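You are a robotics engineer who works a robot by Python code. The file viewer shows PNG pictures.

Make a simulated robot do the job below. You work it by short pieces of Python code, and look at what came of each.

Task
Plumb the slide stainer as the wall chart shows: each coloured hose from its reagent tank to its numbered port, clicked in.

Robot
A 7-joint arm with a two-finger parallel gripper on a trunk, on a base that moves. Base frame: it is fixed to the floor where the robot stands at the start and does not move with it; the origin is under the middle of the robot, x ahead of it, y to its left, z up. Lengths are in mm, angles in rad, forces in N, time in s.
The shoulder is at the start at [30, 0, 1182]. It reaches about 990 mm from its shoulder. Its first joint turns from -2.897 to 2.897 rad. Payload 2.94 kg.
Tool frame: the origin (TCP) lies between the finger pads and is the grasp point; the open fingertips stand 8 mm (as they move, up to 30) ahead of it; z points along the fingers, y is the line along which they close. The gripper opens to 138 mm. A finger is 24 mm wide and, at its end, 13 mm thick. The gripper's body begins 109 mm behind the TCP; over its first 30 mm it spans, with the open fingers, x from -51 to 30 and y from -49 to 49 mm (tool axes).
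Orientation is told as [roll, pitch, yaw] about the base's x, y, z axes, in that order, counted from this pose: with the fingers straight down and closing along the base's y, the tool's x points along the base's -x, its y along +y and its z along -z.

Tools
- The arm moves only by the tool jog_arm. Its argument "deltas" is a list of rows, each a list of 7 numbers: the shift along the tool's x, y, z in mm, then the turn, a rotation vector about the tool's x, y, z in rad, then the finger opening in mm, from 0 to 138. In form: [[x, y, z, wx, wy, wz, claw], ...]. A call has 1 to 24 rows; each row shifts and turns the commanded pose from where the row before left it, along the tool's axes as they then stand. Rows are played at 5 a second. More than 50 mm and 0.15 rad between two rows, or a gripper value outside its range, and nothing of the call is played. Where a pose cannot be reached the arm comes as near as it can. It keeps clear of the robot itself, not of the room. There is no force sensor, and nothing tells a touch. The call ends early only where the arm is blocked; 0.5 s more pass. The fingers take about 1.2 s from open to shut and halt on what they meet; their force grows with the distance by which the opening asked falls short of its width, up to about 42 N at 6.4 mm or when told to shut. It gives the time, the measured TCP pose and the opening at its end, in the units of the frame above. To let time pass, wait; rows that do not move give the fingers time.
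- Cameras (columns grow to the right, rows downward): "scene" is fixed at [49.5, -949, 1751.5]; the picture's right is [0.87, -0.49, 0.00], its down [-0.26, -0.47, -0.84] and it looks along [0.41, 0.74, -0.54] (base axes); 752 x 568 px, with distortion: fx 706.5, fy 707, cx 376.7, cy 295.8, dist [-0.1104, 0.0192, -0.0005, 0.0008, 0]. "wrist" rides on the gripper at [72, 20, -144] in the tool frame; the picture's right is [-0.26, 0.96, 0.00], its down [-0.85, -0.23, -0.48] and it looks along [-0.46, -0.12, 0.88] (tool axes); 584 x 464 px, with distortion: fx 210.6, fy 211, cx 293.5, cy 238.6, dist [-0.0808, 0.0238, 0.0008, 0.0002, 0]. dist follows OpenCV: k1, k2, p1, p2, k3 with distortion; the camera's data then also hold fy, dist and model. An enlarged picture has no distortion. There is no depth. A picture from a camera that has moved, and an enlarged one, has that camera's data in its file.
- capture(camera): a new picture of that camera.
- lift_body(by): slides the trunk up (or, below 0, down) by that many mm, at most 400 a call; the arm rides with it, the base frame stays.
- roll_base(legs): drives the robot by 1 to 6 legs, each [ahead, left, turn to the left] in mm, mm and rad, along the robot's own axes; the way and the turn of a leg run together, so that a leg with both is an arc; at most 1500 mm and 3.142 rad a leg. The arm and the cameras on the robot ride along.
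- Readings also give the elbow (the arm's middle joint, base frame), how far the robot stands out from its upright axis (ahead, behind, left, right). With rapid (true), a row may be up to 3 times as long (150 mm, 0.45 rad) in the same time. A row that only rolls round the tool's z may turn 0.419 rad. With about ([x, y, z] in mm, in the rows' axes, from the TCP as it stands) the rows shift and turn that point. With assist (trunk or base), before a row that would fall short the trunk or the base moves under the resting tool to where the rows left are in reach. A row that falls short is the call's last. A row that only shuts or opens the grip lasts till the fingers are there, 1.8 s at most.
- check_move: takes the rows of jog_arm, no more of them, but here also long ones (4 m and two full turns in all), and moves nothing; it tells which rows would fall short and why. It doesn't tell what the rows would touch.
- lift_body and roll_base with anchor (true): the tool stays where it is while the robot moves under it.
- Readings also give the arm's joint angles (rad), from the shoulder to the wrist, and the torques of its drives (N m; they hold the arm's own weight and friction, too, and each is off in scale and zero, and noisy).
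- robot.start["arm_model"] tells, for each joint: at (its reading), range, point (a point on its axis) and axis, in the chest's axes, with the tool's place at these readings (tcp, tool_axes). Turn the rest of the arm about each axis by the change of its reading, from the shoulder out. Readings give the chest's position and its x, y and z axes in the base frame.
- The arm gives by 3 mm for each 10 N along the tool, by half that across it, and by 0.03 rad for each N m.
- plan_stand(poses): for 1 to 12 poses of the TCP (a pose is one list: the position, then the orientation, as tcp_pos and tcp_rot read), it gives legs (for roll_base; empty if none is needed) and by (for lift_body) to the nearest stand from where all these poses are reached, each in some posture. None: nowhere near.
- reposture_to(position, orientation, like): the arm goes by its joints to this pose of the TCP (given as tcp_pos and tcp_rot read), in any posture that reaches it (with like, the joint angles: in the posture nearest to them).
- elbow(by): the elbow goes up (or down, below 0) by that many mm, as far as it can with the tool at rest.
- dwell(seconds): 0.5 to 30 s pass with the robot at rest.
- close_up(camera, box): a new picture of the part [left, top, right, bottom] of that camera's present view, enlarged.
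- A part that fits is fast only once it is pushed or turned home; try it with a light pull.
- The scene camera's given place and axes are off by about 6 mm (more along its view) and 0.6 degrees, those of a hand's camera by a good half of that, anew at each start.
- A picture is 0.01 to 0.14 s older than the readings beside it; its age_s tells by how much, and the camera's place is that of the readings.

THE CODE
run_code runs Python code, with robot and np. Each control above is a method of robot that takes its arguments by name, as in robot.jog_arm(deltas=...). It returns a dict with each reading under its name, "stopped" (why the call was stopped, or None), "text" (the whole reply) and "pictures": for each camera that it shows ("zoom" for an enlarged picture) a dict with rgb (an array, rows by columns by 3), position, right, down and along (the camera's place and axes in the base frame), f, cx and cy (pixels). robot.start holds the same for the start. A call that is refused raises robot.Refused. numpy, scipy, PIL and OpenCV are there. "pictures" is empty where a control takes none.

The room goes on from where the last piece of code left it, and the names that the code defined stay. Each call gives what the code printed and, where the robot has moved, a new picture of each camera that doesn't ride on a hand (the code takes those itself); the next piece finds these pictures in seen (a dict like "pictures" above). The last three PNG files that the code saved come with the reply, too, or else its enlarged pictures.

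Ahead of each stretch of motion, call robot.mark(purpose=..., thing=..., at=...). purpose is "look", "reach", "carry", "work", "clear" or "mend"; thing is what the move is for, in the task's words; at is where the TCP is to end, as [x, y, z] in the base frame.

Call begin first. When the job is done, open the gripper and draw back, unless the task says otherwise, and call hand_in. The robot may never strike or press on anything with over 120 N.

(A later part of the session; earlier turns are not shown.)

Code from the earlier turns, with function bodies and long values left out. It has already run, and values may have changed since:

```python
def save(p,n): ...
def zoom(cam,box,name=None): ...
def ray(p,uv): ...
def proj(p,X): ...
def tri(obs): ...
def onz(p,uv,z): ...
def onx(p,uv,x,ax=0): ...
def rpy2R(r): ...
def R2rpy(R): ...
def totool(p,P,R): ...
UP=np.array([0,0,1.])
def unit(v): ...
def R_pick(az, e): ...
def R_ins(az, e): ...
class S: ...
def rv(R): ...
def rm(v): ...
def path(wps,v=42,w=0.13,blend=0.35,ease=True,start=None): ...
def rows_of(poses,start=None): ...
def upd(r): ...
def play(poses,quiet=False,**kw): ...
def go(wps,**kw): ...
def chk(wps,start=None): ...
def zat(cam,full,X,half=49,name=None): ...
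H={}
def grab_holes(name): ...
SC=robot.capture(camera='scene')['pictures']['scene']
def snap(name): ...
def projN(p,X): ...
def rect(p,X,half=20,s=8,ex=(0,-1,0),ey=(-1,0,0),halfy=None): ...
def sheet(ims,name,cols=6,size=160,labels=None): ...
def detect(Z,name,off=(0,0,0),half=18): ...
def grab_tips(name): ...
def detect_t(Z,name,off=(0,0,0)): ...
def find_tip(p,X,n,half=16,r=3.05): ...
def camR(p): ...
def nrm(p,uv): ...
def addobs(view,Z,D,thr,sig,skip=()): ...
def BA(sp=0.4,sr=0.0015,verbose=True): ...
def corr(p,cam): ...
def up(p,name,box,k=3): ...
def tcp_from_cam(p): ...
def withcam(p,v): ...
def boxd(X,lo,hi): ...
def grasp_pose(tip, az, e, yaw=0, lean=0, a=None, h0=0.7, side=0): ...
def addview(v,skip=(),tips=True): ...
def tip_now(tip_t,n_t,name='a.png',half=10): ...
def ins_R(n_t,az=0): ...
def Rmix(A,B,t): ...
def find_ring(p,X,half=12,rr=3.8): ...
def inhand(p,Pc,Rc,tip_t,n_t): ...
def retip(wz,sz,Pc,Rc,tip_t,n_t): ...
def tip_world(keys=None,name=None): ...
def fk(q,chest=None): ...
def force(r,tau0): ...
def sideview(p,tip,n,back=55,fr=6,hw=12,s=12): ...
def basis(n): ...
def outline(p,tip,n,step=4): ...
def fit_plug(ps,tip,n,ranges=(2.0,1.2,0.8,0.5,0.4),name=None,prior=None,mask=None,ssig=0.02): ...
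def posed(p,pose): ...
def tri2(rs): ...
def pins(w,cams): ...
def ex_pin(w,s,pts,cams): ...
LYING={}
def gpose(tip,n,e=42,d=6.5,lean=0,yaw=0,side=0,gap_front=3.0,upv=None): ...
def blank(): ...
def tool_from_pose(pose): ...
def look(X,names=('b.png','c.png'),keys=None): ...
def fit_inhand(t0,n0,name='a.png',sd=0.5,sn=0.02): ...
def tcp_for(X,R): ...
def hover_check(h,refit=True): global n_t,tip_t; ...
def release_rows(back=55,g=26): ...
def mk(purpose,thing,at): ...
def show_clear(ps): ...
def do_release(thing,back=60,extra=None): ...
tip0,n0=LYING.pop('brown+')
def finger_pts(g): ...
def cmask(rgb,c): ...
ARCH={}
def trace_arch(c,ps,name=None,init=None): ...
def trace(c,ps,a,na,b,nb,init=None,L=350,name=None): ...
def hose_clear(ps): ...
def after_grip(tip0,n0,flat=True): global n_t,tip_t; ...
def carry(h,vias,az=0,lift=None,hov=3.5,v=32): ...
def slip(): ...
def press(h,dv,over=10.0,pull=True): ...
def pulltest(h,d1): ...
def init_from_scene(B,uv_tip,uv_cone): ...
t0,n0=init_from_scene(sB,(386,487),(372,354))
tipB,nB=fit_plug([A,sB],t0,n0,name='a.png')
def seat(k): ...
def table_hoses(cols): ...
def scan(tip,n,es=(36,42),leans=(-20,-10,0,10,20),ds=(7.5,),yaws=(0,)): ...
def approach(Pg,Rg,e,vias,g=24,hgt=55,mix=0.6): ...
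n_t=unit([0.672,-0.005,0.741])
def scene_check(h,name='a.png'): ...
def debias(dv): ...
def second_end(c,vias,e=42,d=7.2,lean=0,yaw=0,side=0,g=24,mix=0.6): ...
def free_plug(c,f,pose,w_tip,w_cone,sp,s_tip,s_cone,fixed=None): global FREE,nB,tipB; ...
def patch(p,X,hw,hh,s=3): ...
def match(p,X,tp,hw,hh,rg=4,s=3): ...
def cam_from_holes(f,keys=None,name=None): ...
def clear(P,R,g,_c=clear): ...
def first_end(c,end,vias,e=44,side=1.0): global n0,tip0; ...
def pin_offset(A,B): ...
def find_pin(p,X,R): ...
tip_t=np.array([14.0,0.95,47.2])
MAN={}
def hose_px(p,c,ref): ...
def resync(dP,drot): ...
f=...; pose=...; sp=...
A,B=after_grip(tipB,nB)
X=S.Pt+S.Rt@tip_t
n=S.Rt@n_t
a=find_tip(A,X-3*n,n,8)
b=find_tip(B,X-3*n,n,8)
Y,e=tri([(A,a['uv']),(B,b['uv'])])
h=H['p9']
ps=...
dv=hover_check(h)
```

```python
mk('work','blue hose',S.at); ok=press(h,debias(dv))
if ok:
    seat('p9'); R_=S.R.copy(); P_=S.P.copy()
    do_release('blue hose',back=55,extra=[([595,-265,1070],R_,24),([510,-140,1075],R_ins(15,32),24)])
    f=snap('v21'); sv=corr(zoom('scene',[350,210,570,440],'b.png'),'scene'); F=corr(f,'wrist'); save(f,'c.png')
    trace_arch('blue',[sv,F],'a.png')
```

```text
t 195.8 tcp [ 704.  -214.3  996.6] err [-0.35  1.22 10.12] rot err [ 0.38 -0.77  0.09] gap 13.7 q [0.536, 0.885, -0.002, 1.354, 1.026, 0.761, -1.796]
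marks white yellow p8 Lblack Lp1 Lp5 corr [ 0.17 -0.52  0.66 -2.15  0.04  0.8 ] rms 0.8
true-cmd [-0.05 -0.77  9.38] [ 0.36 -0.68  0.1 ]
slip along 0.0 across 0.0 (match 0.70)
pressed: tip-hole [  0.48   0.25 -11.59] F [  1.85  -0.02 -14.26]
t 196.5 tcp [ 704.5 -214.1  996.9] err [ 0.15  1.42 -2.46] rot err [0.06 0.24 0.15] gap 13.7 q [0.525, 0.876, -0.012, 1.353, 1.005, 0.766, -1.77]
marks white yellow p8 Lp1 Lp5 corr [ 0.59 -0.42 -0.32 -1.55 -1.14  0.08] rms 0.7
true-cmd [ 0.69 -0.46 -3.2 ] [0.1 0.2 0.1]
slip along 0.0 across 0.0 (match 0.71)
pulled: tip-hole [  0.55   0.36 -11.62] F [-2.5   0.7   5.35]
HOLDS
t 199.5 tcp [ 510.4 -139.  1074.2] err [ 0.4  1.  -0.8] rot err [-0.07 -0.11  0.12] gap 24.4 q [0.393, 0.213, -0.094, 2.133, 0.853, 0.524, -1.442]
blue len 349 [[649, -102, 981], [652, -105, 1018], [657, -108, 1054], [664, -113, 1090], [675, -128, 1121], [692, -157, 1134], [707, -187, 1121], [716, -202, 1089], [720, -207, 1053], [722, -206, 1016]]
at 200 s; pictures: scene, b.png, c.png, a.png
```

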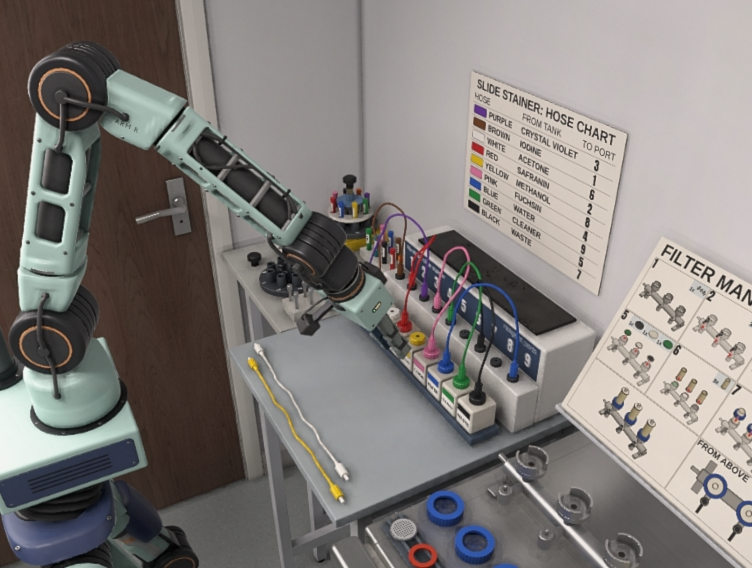

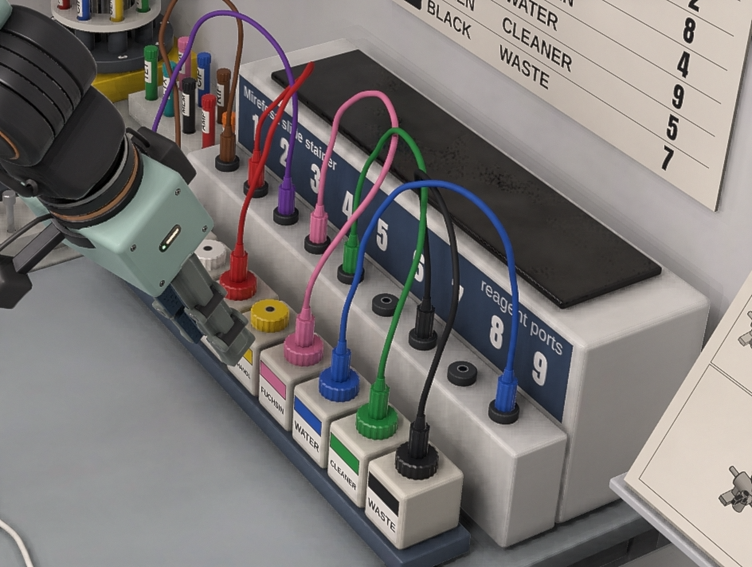

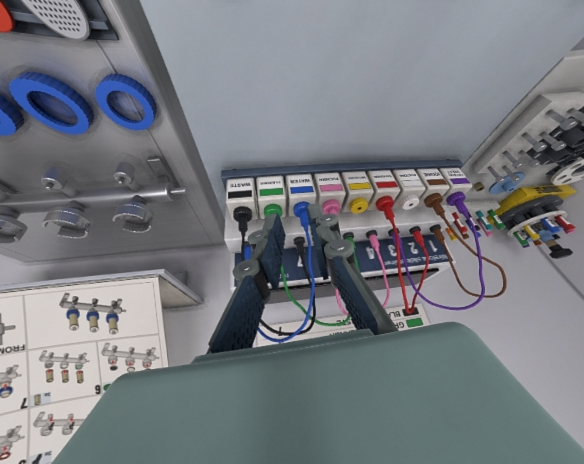

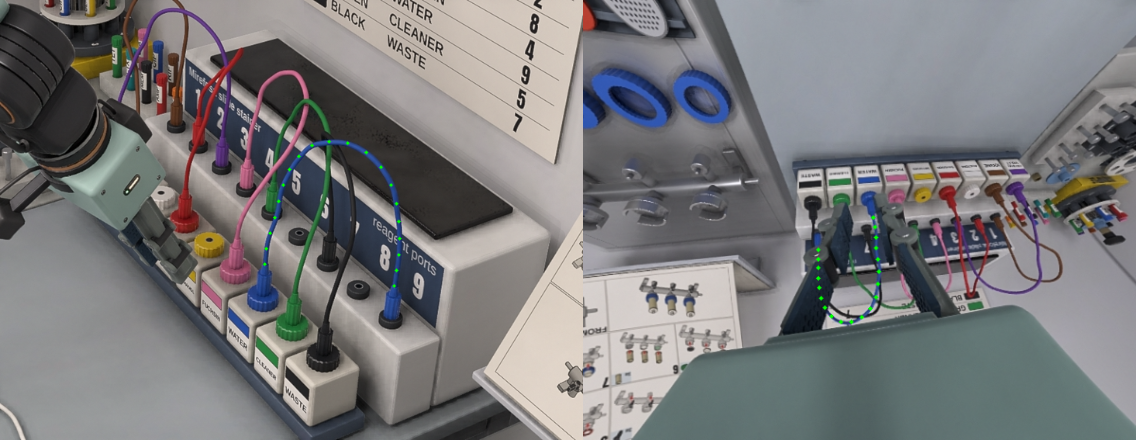

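```python
BIAS=np.array([0.1,-0.3,0.2])
ps=first_end('white','+',[([430,90,1010],0.65)],side=1.2)
mk('reach','white hose',S.at); play(ps); A,B=after_grip(tip0,n0)
```

```text
{'table': 1.0, 'tray': 186.0, 'tank': 176.7, 'cap': 188.2, 'shelf': 257.7, 'body': 305.7, 'plugs': 2.4, 'seated': 99.0, 'hoses': 33.0}
24 [99.0, 99.0, 99.0, 99.0, 99.0, 99.0, 99.0, 99.0, 99.0, 99.0, 99.0, 99.0, 99.0, 97.8, 87.3, 71.3, 57.4, 44.1, 20.3, 7.4, 4.1, 1.0, 1.0, 1.0]
gr125 bl131 bl137 bl147 pi154 re160 re162 re165 re170 re176 re178 re176 re176 re178 re180 re185 re191 re198 re204 re204 re204 re204 re204 re204
every row is in reach
t 204.9 tcp [395.3 195.3 888.7] err [-0.23  2.34  0.6 ] rot err [ 0.12 -0.12 -0.08] gap 12.6 q [0.003, 0.766, -0.002, 2.211, 1.408, 0.82, 0.225]
marks  corr [ 0.5 -0.2  0.   0.   0.   0. ] rms None
true-cmd [-1.08  0.79  2.5 ] [0.11 0.03 0.06]
plug tip [12.62  0.75 47.32] n [0.7  0.01 0.72] az 0.9 el 45.7 pts [93] med 0.1 scale/dil [ 0.37 -0.01]
in hand: shift [0.87 0.12 0.27] e 43.9 -> 44.3
a 20.2 depth 3.9 front gap 3.4 gap 12.6
at 205 s; pictures: scene, b.png, c.png, a.png
```

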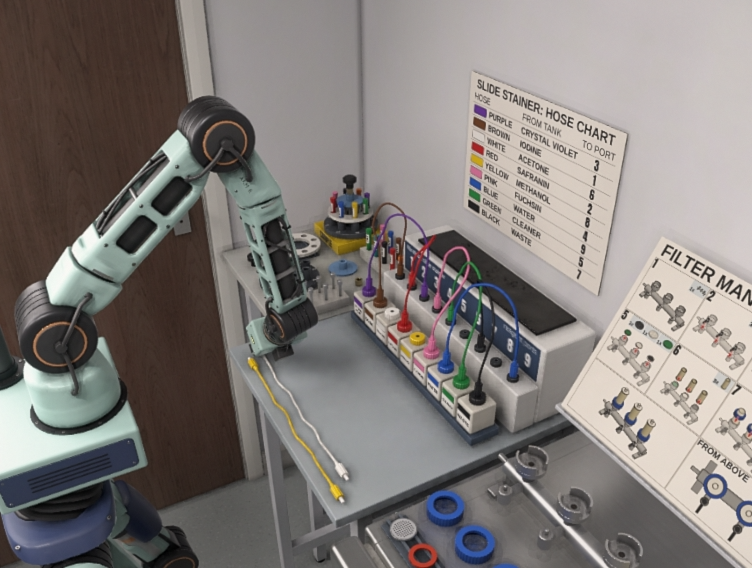

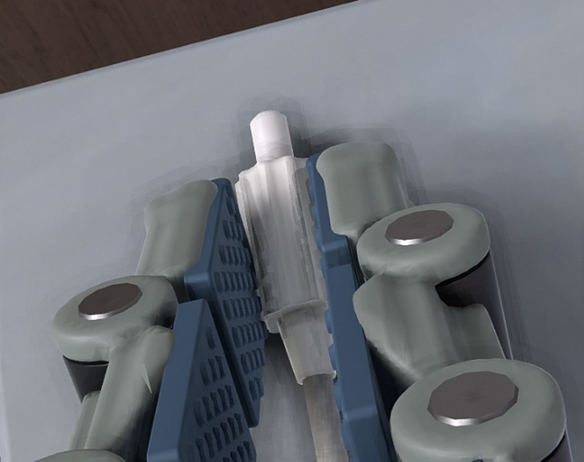

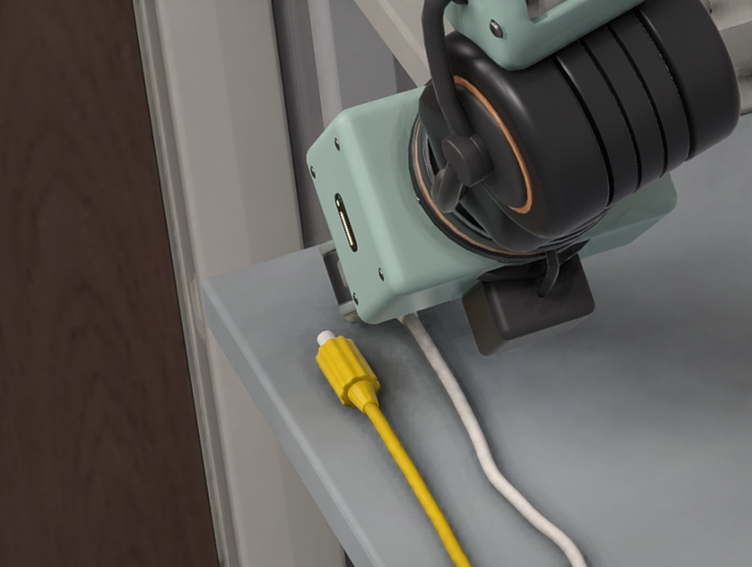

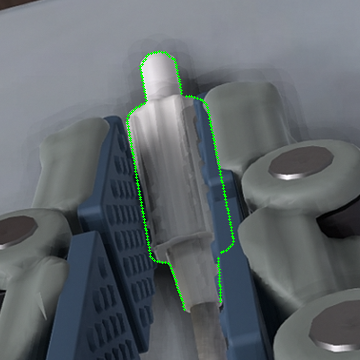

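```python
tip_t=tip_t-0.8*unit(tip_t-S.q['position'])
BIAS=np.array([0.3,-0.2,-0.2]); h=H['white']
ps=carry(h,[([440,210,950],0.35),([555,125,990],0.9)],az=-8,lift=np.array([3,-5,35.]),hov=4.5)
mk('carry','white hose',S.at); play(ps); dv=hover_check(h); zoom('scene',[280,220,540,470],'a.png')
```

```text
21 [14.2, 34.1, 47.5, 60.6, 72.8, 83.0, 91.8, 99.0, 99.0, 99.0, 99.0, 99.0, 99.0, 99.0, 96.8, 83.8, 64.1, 43.0, 29.1, 22.4, 18.4]
re202 re196 re191 br188 br185 br184 pu180 pu172 pu163 pu154 br142 br131 br121 br110 br98 br84 br63 br41 br32 br29 br29
every row is in reach
t 209.5 tcp [624.7 102.7 994. ] err [-1.4   2.09 -0.5 ] rot err [0.3  0.32 0.02] gap 12.6 q [-0.899, 0.679, -0.723, 2.046, -0.223, -0.129, 0.817]
plug tip [12.89  0.89 46.59] n [0.71 0.01 0.7 ] az 0.7 el 44.5 pts [90] med 0.2 scale/dil [ 0.31 -0.02]
in hand: shift [0.03 0.26 0.03] e 44.3 -> 45.5
marks white yellow p6 Lpurple Lwhite Lred Lyellow Lpink Lgreen Lblack Lp1 Lp9 corr [ 0.55 -0.56 -0.65 -1.82  0.65  0.44] rms 0.92
true-cmd [-0.67 -0.18  0.74] [0.26 0.4  0.1 ]
tip-hole [-1.24  0.32  5.23] axis [ -1.58   0.29 -57.28]
at 210 s; pictures: scene, b.png, c.png, a.png
```

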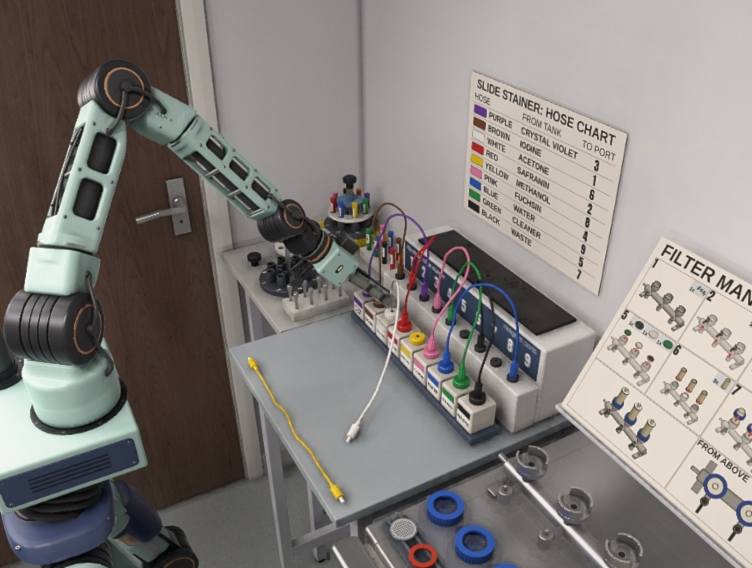

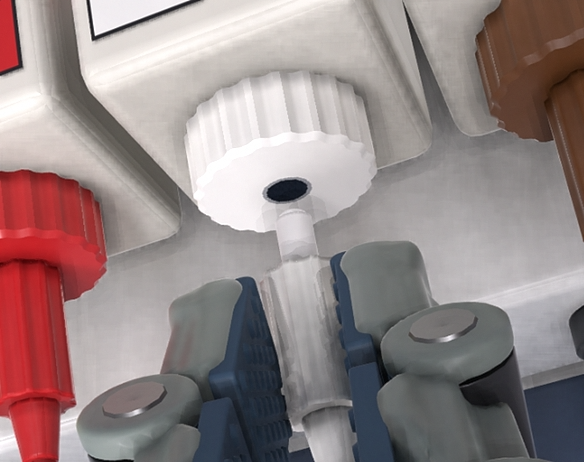

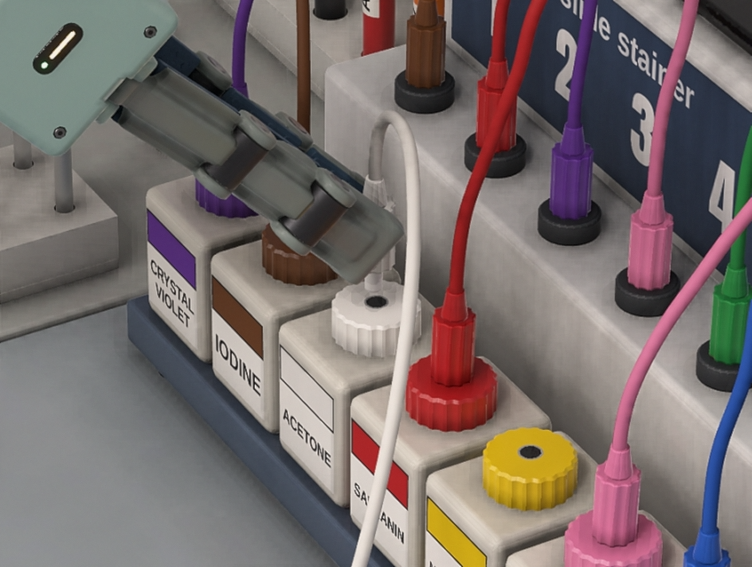

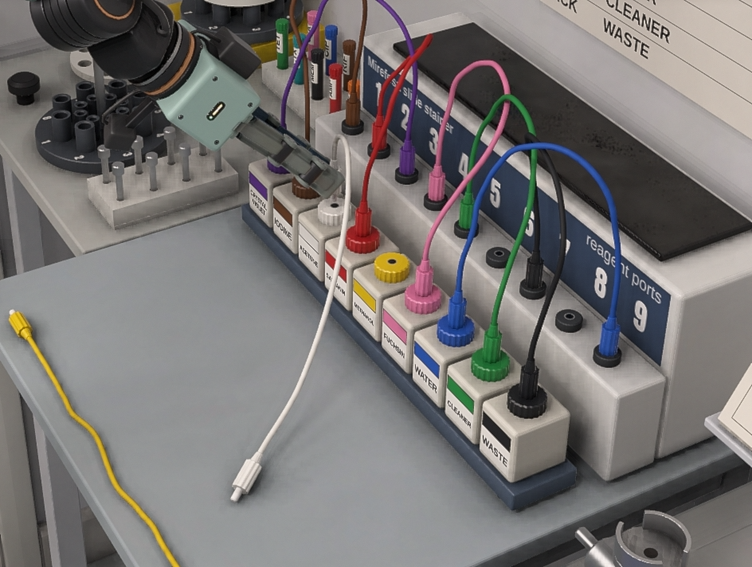

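```python
scene_check(h)
```

```text
pred tip-hole [-1.24  0.32  5.23] | scene sees tip off by [-0.37 -0.9  -1.46] score 60 | hole off [-0.16 -0.01  0.  ] 86
at 210 s; pictures: a.png
```

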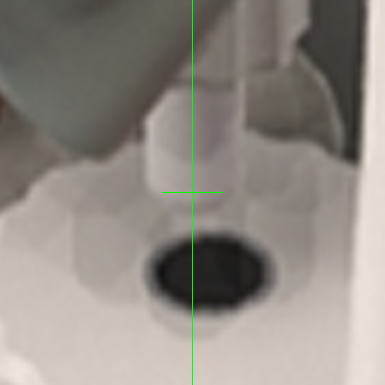

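```python
mk('work','white hose',S.at); ok=press(h,debias(dv))
if ok:
    seat('white'); R_=S.R.copy()
    do_release('white hose',back=55,extra=[([510,50,1050],R_ins(-30,28),24)])
    f=snap('v22'); save(f,'a.png'); pose=cam_from_holes(f); sp=corr(zoom('scene',[290,370,440,483],'b.png'),'scene'); blank()
```

```text
t 211.0 tcp [627.2 101.3 977.7] err [-0.69  1.09  9.92] rot err [ 0.19 -1.39  0.14] gap 12.6 q [-0.915, 0.75, -0.74, 2.051, -0.18, -0.204, 0.826]
marks yellow Lpurple Lwhite Lred Lyellow Lpink Lgreen Lblack Lp9 corr [ 1.33  0.46 -0.66 -1.39  0.97  0.9 ] rms 0.86
true-cmd [-1.17 -0.34 10.31] [ 0.19 -1.33  0.06]
slip along -0.1 across 0.0 (match 0.66)
pressed: tip-hole [  1.31  -0.3  -11.09] F [  2.58  -1.26 -17.19]
t 212.0 tcp [627.4 102.2 979.8] err [-0.49  1.99 -1.79] rot err [0.18 0.05 0.11] gap 12.6 q [-0.89, 0.723, -0.716, 2.044, -0.202, -0.169, 0.817]
marks yellow Lpurple Lwhite Lred Lyellow Lpink Lgreen Lblack Lp9 corr [-0.33 -1.02  0.53 -1.46  1.87 -0.36] rms 0.93
true-cmd [-0.2  -0.44 -2.79] [0.14 0.2  0.18]
slip along -0.1 across 0.0 (match 0.67)
pulled: tip-hole [  1.17  -0.4  -11.  ] F [-6.51 -1.97 10.09]
HOLDS
t 214.5 tcp [ 511.3   50.5 1049.7] err [ 1.3  0.5 -0.3] rot err [ 0.01 -0.09 -0.28] gap 24.3 q [-1.108, 0.386, -0.93, 2.138, -0.093, 0.41, 0.876]
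marks p8 Lpurple Lred Lblack Lp9 corr [ 1.17 -0.31 -0.31 -0.89  0.76  2.03] rms 0.77
at 215 s; pictures: scene, a.png, b.png, z.png
```

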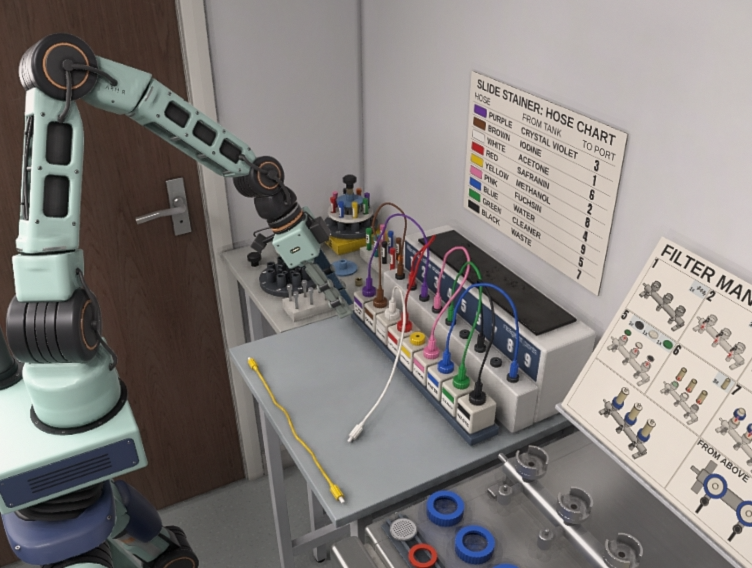

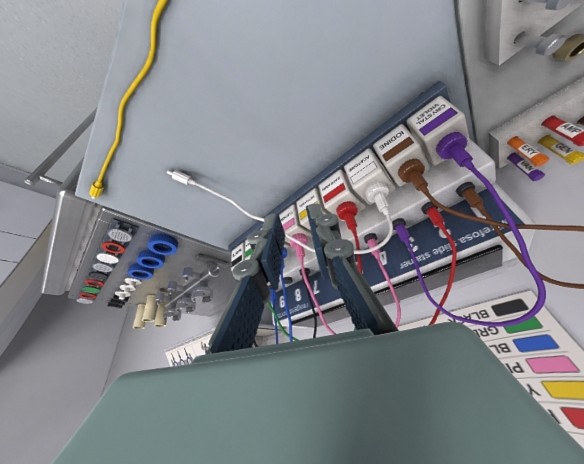

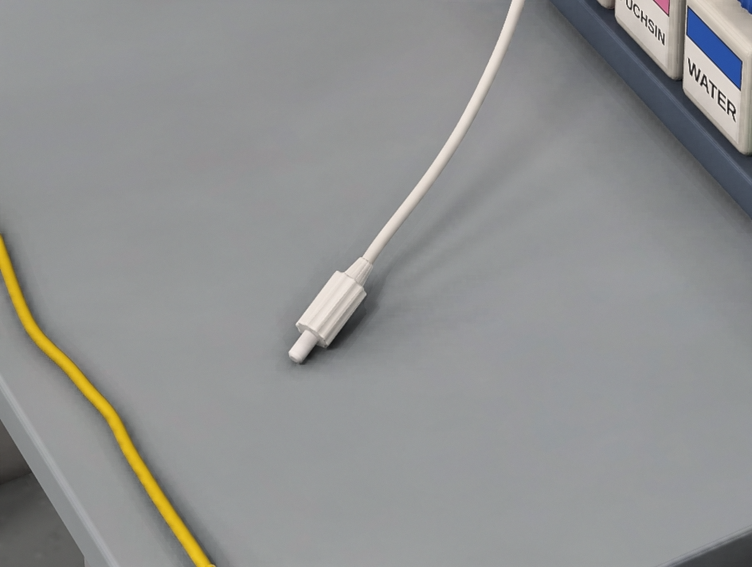

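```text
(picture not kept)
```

```python
F=posed(f,pose); t0,e0=tri([(F,(167,171)),(sp,(294,359))]); t1,e1=tri([(F,(194,183)),(sp,(368,260))]); print(t0,e0,t1,e1)
n0=unit(t0-t1); t0=(t0+t1)/2+22.5*n0
A=posed(zat('wrist',F,t0-22*n0),pose); B=corr(zat('scene',corr(SC,'scene'),t0-22*n0,62),'scene')
tipB,nB=fit_plug([A,B],t0,n0,ranges=(3,2,1.5,1,0.6,0.4),name='a.png')
tt=np.linspace(0,1,20)[:,None]; a_=H['white']+UP*34; b_=tipB-45*nB; FREE=(1-tt)**3*a_+3*(1-tt)**2*tt*(a_+UP*130)+3*(1-tt)*tt**2*(b_-nB*110)+tt**3*b_
sv=corr(zoom('scene',[350,210,570,440]),'scene')
for e in(34,42):
    Pg,Rg=gpose(tipB,nB,e,7.0,0,gap_front=4); print(e,clear(Pg,Rg,24),np.degrees(R2rpy(Rg)))
    for az in(-42,-35,-28,-20,20):
        Ri=R_ins(az,e); P_=H['p6']-Ri@np.array([14,0.6,46.5]); print('  ',az,{k:v for k,v in clear(P_-UP*11,Ri,24).items() if k in('body','seated')},end=' '); hose_clear([(P_+[0,0,z],Ri,13) for z in(25,4,-11)])
```

```text
[ 437.31 -117.84  862.92] [0.2, 0.2] [ 475.55 -100.8   878.65] [1.2, 1.2]
plug tip [ 437.75 -117.63  863.4 ] n [-0.86 -0.39 -0.32] az -155.6 el -18.9 pts [154, 137] med 0.06 scale/dil [-0.26  0.03  0.16  0.02]
34 {'table': 6.5, 'tray': 86.0, 'tank': 47.0, 'cap': 49.5, 'shelf': 105.3, 'body': 144.1, 'plugs': 99.0, 'seated': 42.4, 'hoses': 68.5} [ 0.   37.15 24.36]
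   -42 {'body': 4.3, 'seated': 2.1} gr4 re3 re5
   -35 {'body': 5.8, 'seated': 4.2} pi3 pi1 pi4
   -28 {'body': 7.6, 'seated': 8.6} pi2 pi1 pi2
   -20 {'body': 10.0, 'seated': 12.0} pi2 pi3 pi2
   20 {'body': 10.0, 'seated': 11.8} pi2 pi0 pi1
42 {'table': 7.4, 'tray': 104.5, 'tank': 64.0, 'cap': 68.7, 'shelf': 128.3, 'body': 159.6, 'plugs': 99.0, 'seated': 66.5, 'hoses': 68.6} [-0.   29.15 24.36]
   -42 {'body': 7.6, 'seated': 0.8} re5 gr9 re7
   -35 {'body': 9.4, 'seated': 5.2} re3 re5 re4
   -28 {'body': 11.5, 'seated': 8.3} pi4 pi0 pi2
   -20 {'body': 14.2, 'seated': 12.6} pi2 pi1 pi2
   20 {'body': 14.2, 'seated': 12.2} pi2 pi1 pi1
at 215 s; pictures: a.png
```

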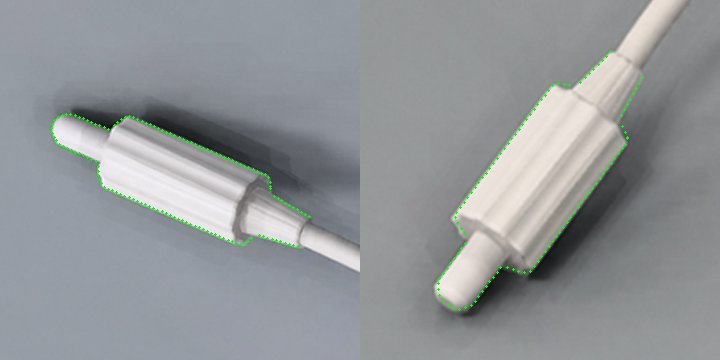

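```python
ps=second_end('white',[([470,-45,1000],0.65)],e=44,lean=0,d=7.5)
mk('reach','white hose',S.at); play(ps); A,B=after_grip(tipB,nB)
po=pin_offset(A,B)
X=S.Pt+S.Rt@tip_t; n=S.Rt@n_t; a=find_tip(A,X-3*n,n,8); b=find_tip(B,X-3*n,n,8); Y,e=tri([(A,a['uv']),(B,b['uv'])]); print(S.Rt.T@(Y+2.9*n-S.Pt)-po,tip_t,e)
```

```text
{'table': 7.1, 'tray': 108.6, 'tank': 67.8, 'cap': 73.1, 'shelf': 133.9, 'body': 163.8, 'plugs': 99.0, 'seated': 72.5, 'hoses': 68.7}
17 [99.0, 99.0, 99.0, 99.0, 99.0, 99.0, 99.0, 99.0, 92.8, 80.5, 66.9, 37.8, 19.9, 11.0, 7.1, 7.1, 7.1]
fr77 fr77 fr78 fr78 fr79 fr77 fr75 fr71 fr64 fr54 fr44 fr23 fr14 fr13 fr12 fr12 fr7
every row is in reach
t 218.5 tcp [ 468.8 -101.8  896.8] err [-0.28  1.99 -0.07] rot err [ 0.3   0.09 -0.06] gap 12.7 q [-0.143, 0.922, -0.349, 1.545, 0.04, 1.121, -0.581]
marks  corr [ 0.5 -0.2  0.   0.   0.   0. ] rms None
true-cmd [ 0.5  -0.26  1.66] [ 0.24  0.08 -0.16]
plug tip [14.64  0.13 46.91] n [ 0.7  -0.01  0.71] az -1.0 el 45.4 pts [93] med 0.12 scale/dil [ 0.6  -0.06]
in hand: shift [-0.15 -0.5  -0.13] e 44.0 -> 44.6
a 21.3 depth 5.4 front gap 4.4 gap 12.7
pin off [-0.73 -0.09  1.54] [0.0, 0.0]
pin off [-0.52 -0.26  1.22] [0.2, 0.2]
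[15.39  0.09 45.46] [14.64  0.13 46.91] [0.3, 0.3]
at 219 s; pictures: scene, c.png, a.png, b.png
```

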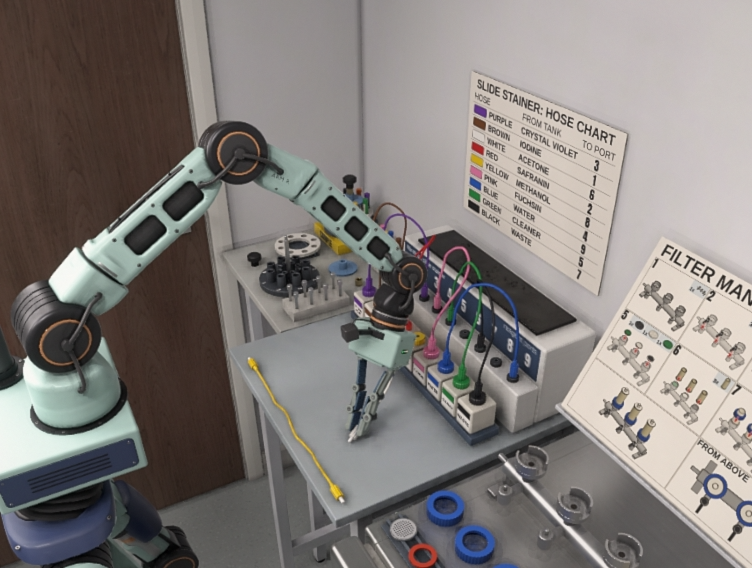

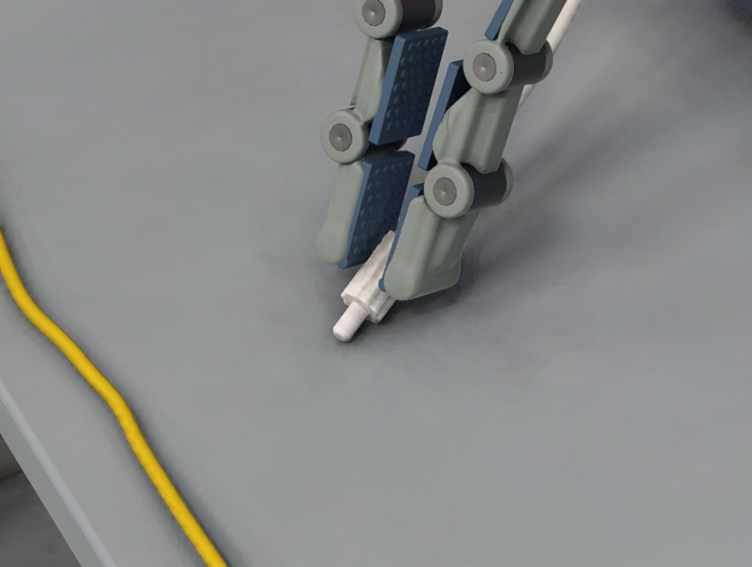

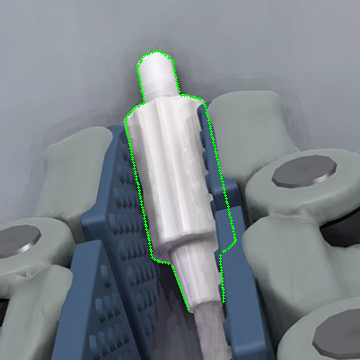

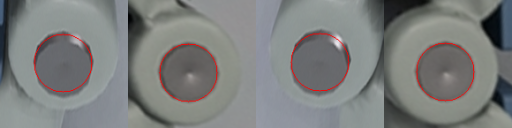

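```python
tip_t=np.array([15.25,0.2,45.55]); BIAS=np.array([0.3,-0.4,-0.1]); h=H['p6']
ps=carry(h,[([480,-85,955],0.3),([585,12,992],0.92),([680,-33,988],1.0)],az=-27,lift=np.array([0,0,38.]),hov=4.5,v=28)
mk('carry','white hose',S.at); play(ps); dv=hover_check(h); zoom('scene',[350,210,570,440],'a.png')
```

```text
20 [20.7, 47.1, 66.9, 83.8, 98.3, 99.0, 99.0, 96.0, 89.6, 85.5, 81.5, 72.1, 59.4, 46.0, 34.7, 24.7, 28.0, 16.1, 14.3, 14.3]
bl69 bl79 bl89 bl98 bl105 bl113 re119 pi111 pi100 pi92 re82 re65 re44 re29 re18 pi12 pi2 pi4 pi3 pi2
every row is in reach
t 222.9 tcp [ 704.4  -44.8 1011.1] err [ 0.49  1.44 -0.17] rot err [ 0.24 -0.21 -0.18] gap 12.7 q [-0.585, 0.782, -0.689, 1.763, 0.166, 0.066, 0.536]
plug tip [15.28  0.05 45.5 ] n [ 0.71 -0.02  0.71] az -1.4 el 44.9 pts [93] med 0.1 scale/dil [-0.2  -0.01]
in hand: shift [ 0.03 -0.58 -0.05] e 44.6 -> 45.0
marks yellow p6 p8 Lp3 Lp5 Lp9 corr [ 0.72 -0.98  0.13 -0.87 -0.12  0.26] rms 0.59
true-cmd [ 0.17 -0.8  -0.16] [ 0.18 -0.18 -0.18]
tip-hole [-0.14 -0.43  4.49] axis [ -0.33   0.12 -57.3 ]
at 223 s; pictures: scene, b.png, c.png, a.png
```

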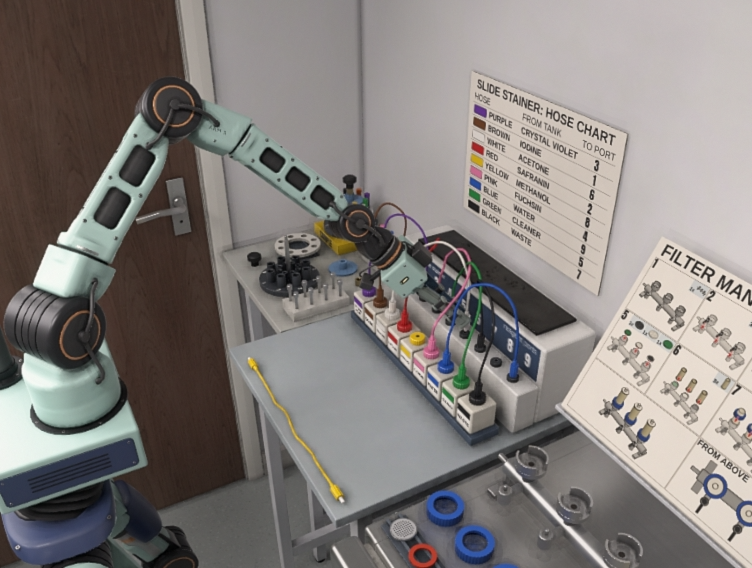

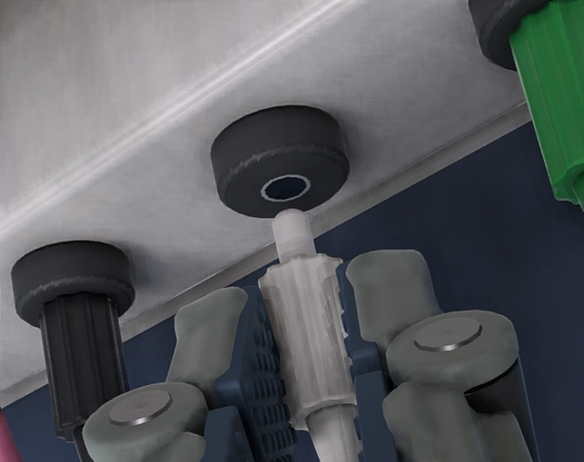

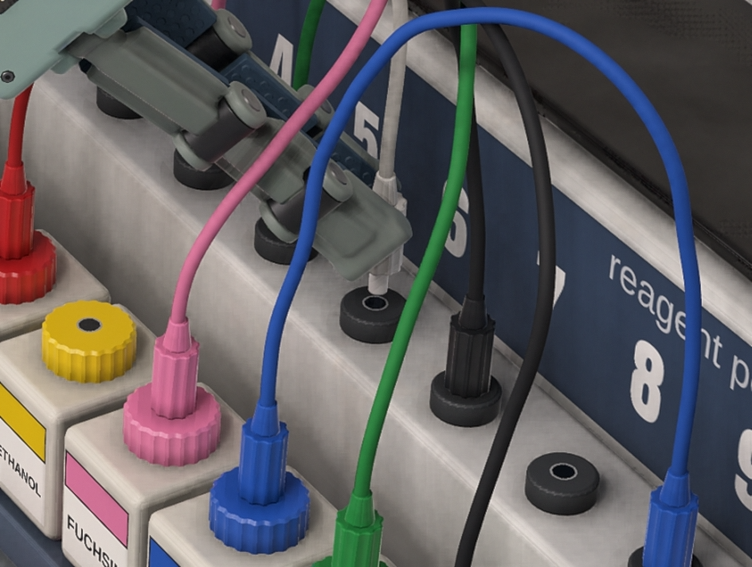

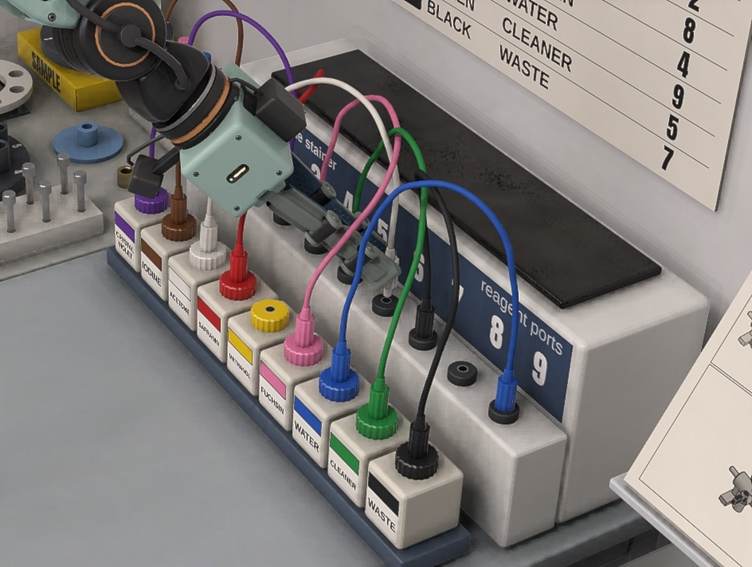

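```python
mk('work','white hose',S.at); ok=press(h,debias(dv))
if ok:
    seat('p6'); R_=S.R.copy(); P_=S.P.copy(); hd=unit([R_[0,2],R_[1,2],0])
    do_release('white hose',back=45,extra=[(P_-hd*115+UP*55,R_,25),([520,30,1065],R_ins(-5,35),24)])
    f=snap('v23'); sv=corr(zoom('scene',[350,210,570,440],'b.png'),'scene'); F=corr(f,'wrist'); save(f,'c.png'); blank()
```

```text
t 224.3 tcp [702.8 -44.7 994.3] err [-1.74  1.36  9.02] rot err [-0.04 -1.16 -0.15] gap 12.7 q [-0.581, 0.824, -0.682, 1.772, 0.18, 0.01, 0.548]
marks yellow p8 Lp3 Lp9 corr [ 0.71 -0.62 -0.58 -2.83 -0.02  1.14] rms 0.44
true-cmd [-0.67 -0.53  9.55] [-0.11 -1.1  -0.15]
slip along -0.1 across -0.1 (match 0.79)
pressed: tip-hole [  0.34  -0.19 -11.31] F [  5.05  -1.69 -18.12]
t 225.0 tcp [704.1 -44.7 995. ] err [-0.44  1.36 -3.33] rot err [ 0.24  0.05 -0.13] gap 12.7 q [-0.574, 0.81, -0.675, 1.763, 0.175, 0.042, 0.539]
marks yellow p8 Lp3 Lp9 corr [ 0.98 -0.7   0.15 -1.34 -0.04  0.53] rms 0.28
true-cmd [ 0.02 -0.69 -3.02] [ 0.17  0.05 -0.21]
slip along -0.1 across -0.1 (match 0.80)
pulled: tip-hole [  0.17  -0.16 -11.26] F [-2.47  0.14  4.93]
HOLDS
t 227.6 tcp [ 520.1   29.7 1064.9] err [ 0.1 -0.3 -0.1] rot err [0.1  0.04 0.25] gap 24.4 q [-0.763, 0.183, -0.681, 2.297, -0.035, 0.103, 0.243]
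at 228 s; pictures: scene, b.png, c.png, z.png
```

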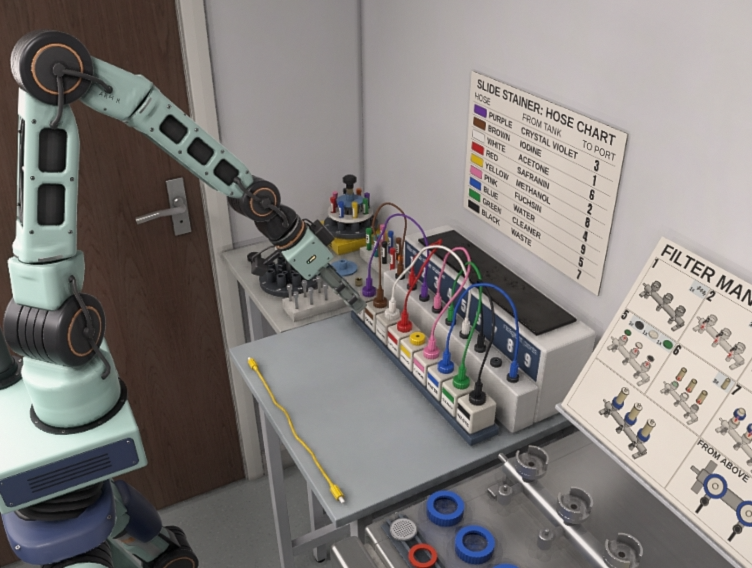

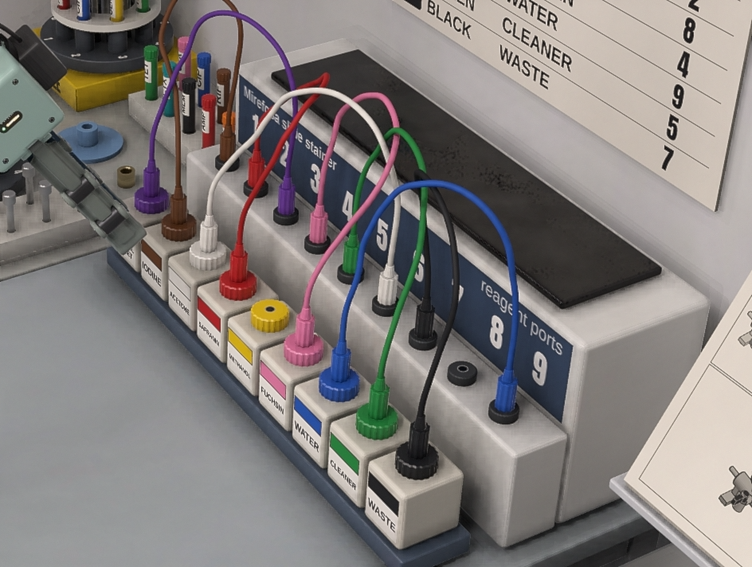

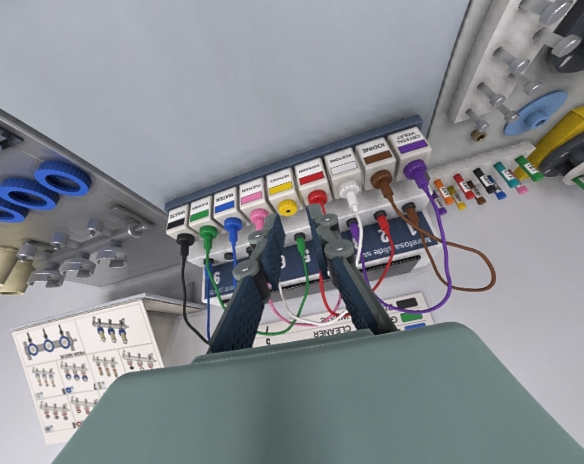

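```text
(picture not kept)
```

```python
t_,n_=LYING['yellow+']; By=corr(zat('scene',corr(SC,'scene'),t_-20*n_,62),'scene')
t2,n2=fit_plug([By],t_,n_,ranges=(1.5,0.8,0.4),prior=lambda t,n:[(t[2]-t_[2])/0.05,n[2]/0.005]); print(t2-t_)
assert np.linalg.norm(t2-t_)<1.5
MAN[id(sv)]=[(420,425),(427,400),(434,375),(445,335),(453,295),(457,260),(455,225),(448,200),(438,183),(422,176),(428,300),(429,260),(426,220)]
MAN[id(F)]=[(185,255),(183,275),(184,300),(188,322),(198,337),(208,345)]
trace_arch('black',[sv,F],'b.png',init=ARCH['black']); MAN.clear(); trace_arch('green',[sv,F],init=ARCH['green'])
BIAS=np.array([-0.3,0.1,0.5])
ps=first_end('yellow','+',[([410,110,1000],0.65)],side=0)
mk('reach','yellow hose',S.at); play(ps); A,B=after_grip(tip0,n0)
```

```text
plug tip [366.56 195.73 866.45] n [-0.  1. -0.] az 90.1 el -0.0 pts [99] med 0.04 scale/dil [-0.11  0.01]
[ 0.03 -0.04 -0.  ]
black len 349 [[649, -202, 981], [655, -205, 1018], [662, -206, 1054], [671, -200, 1089], [681, -180, 1118], [691, -148, 1130], [704, -116, 1119], [716, -100, 1088], [723, -99, 1052], [724, -104, 1016]]
green len 350 [[649, -152, 981], [657, -152, 1018], [672, -146, 1051], [689, -135, 1082], [704, -114, 1108], [717, -83, 1120], [726, -48, 1113], [730, -23, 1086], [727, -9, 1053], [724, -5, 1016]]
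{'table': 1.0, 'tray': 214.0, 'tank': 206.4, 'cap': 218.0, 'shelf': 287.5, 'body': 335.5, 'seated': 99.0}
22 [99.0, 99.0, 99.0, 99.0, 99.0, 99.0, 99.0, 99.0, 99.0, 99.0, 99.0, 95.9, 86.7, 77.1, 67.8, 56.5, 30.8, 13.4, 4.8, 1.0, 1.0, 1.0]
re110 re120 re131 re142 re153 re164 re176 br185 br193 re197 re198 re200 re204 re209 re216 re226 re234 re234 re234 re234 re234 re234
every row is in reach
t 232.7 tcp [365.8 153.6 887.8] err [-0.4   1.07  0.  ] rot err [ 0.47 -0.12  0.09] gap 12.4 q [-0.108, 0.777, -0.251, 2.292, 1.445, 0.995, 0.091]
marks  corr [ 0.5 -0.2  0.   0.   0.   0. ] rms None
true-cmd [-0.43 -0.29  2.51] [0.53 0.1  0.09]
plug tip [12.83  0.4  48.01] n [0.7  0.   0.72] az 0.1 el 45.9 pts [93] med 0.14 scale/dil [ 0.61 -0.01]
in hand: shift [ 0.2  -0.23  0.  ] e 43.5 -> 44.1
a 20.8 depth 3.7 front gap 4.1 gap 12.4
at 233 s; pictures: scene, b.png, c.png, a.png
```

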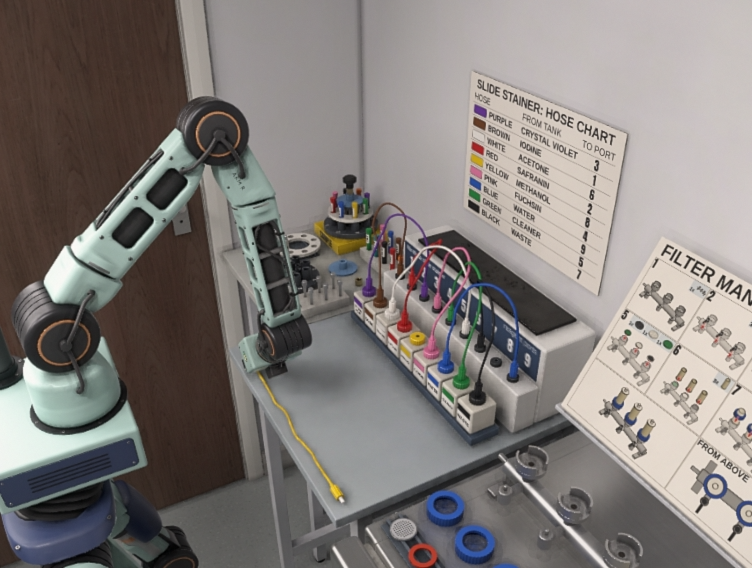

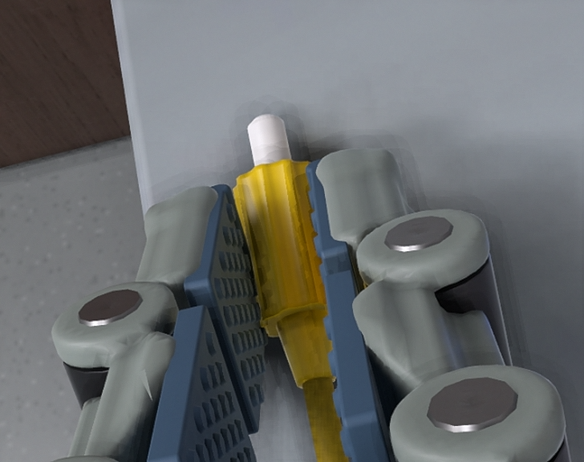

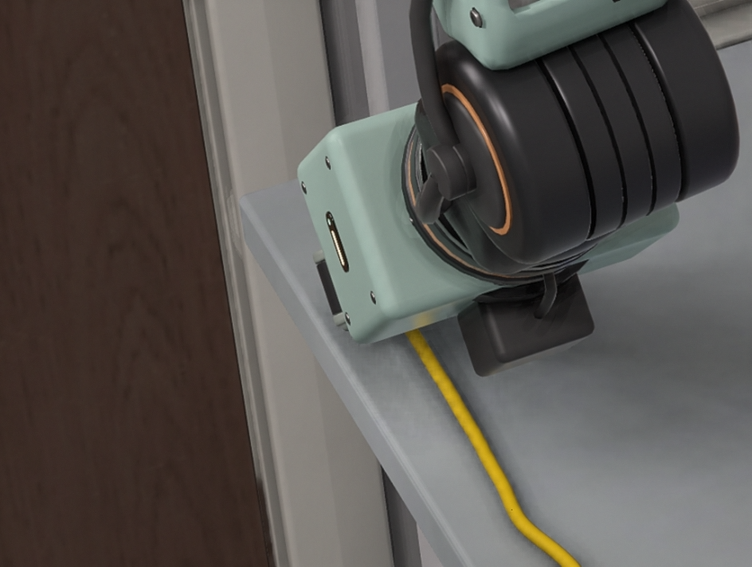

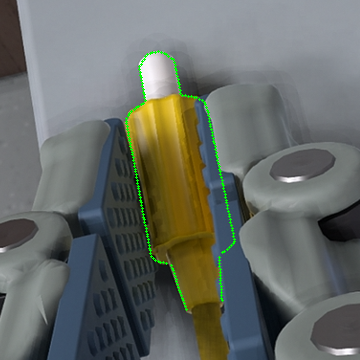

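```python
tip_t=tip_t-1.4*unit(tip_t-S.q['position'])
BIAS=np.array([-0.3,-0.3,0.2]); h=H['yellow']
ps=carry(h,[([440,170,945],0.35),([570,55,990],0.92)],az=-10,lift=np.array([5,-8,35.]),hov=4.5)
mk('carry','yellow hose',S.at); play(ps); dv=hover_check(h); scene_check(h,'/tmp/d.png'); zoom('scene',[280,260,540,510],'a.png')
```

```text
21 [15.7, 39.1, 50.6, 60.3, 70.3, 79.9, 88.4, 96.1, 99.0, 99.0, 99.0, 99.0, 99.0, 97.3, 87.5, 73.7, 53.1, 35.3, 27.8, 22.9, 18.9]
re232 re220 re206 re196 re188 re184 br180 br170 br160 br148 br138 br129 re121 re106 re90 re70 re44 re22 re18 re19 re20
every row is in reach
t 237.3 tcp [627.4   2.6 995.3] err [0.28 1.23 0.74] rot err [ 0.35 -0.    0.08] gap 12.8 q [-0.429, 0.555, -0.407, 2.103, 0.068, -0.22, 0.262]
plug tip [13.38  0.62 46.71] n [0.7  0.   0.71] az 0.1 el 45.2 pts [93] med 0.15 scale/dil [ 0.29 -0.02]
in hand: shift [ 0.13 -0.01  0.03] e 44.1 -> 44.8
marks yellow p8 Lpurple Lwhite Lred Lyellow Lpink Lblue Lgreen Lp1 Lp2 corr [ 0.33 -1.48 -0.41 -1.24  0.58 -0.09] rms 0.39
true-cmd [-0.1  -0.85  0.48] [0.33 0.01 0.09]
tip-hole [ 0.14 -0.16  4.65] axis [ -0.71   0.49 -57.29]
pred tip-hole [ 0.14 -0.16  4.65] | scene sees tip off by [-1.02 -0.21 -1.02] score 17 | hole off [-0.08  0.12  0.  ] 48
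at 237 s; pictures: scene, c.png, d.png, a.png
```

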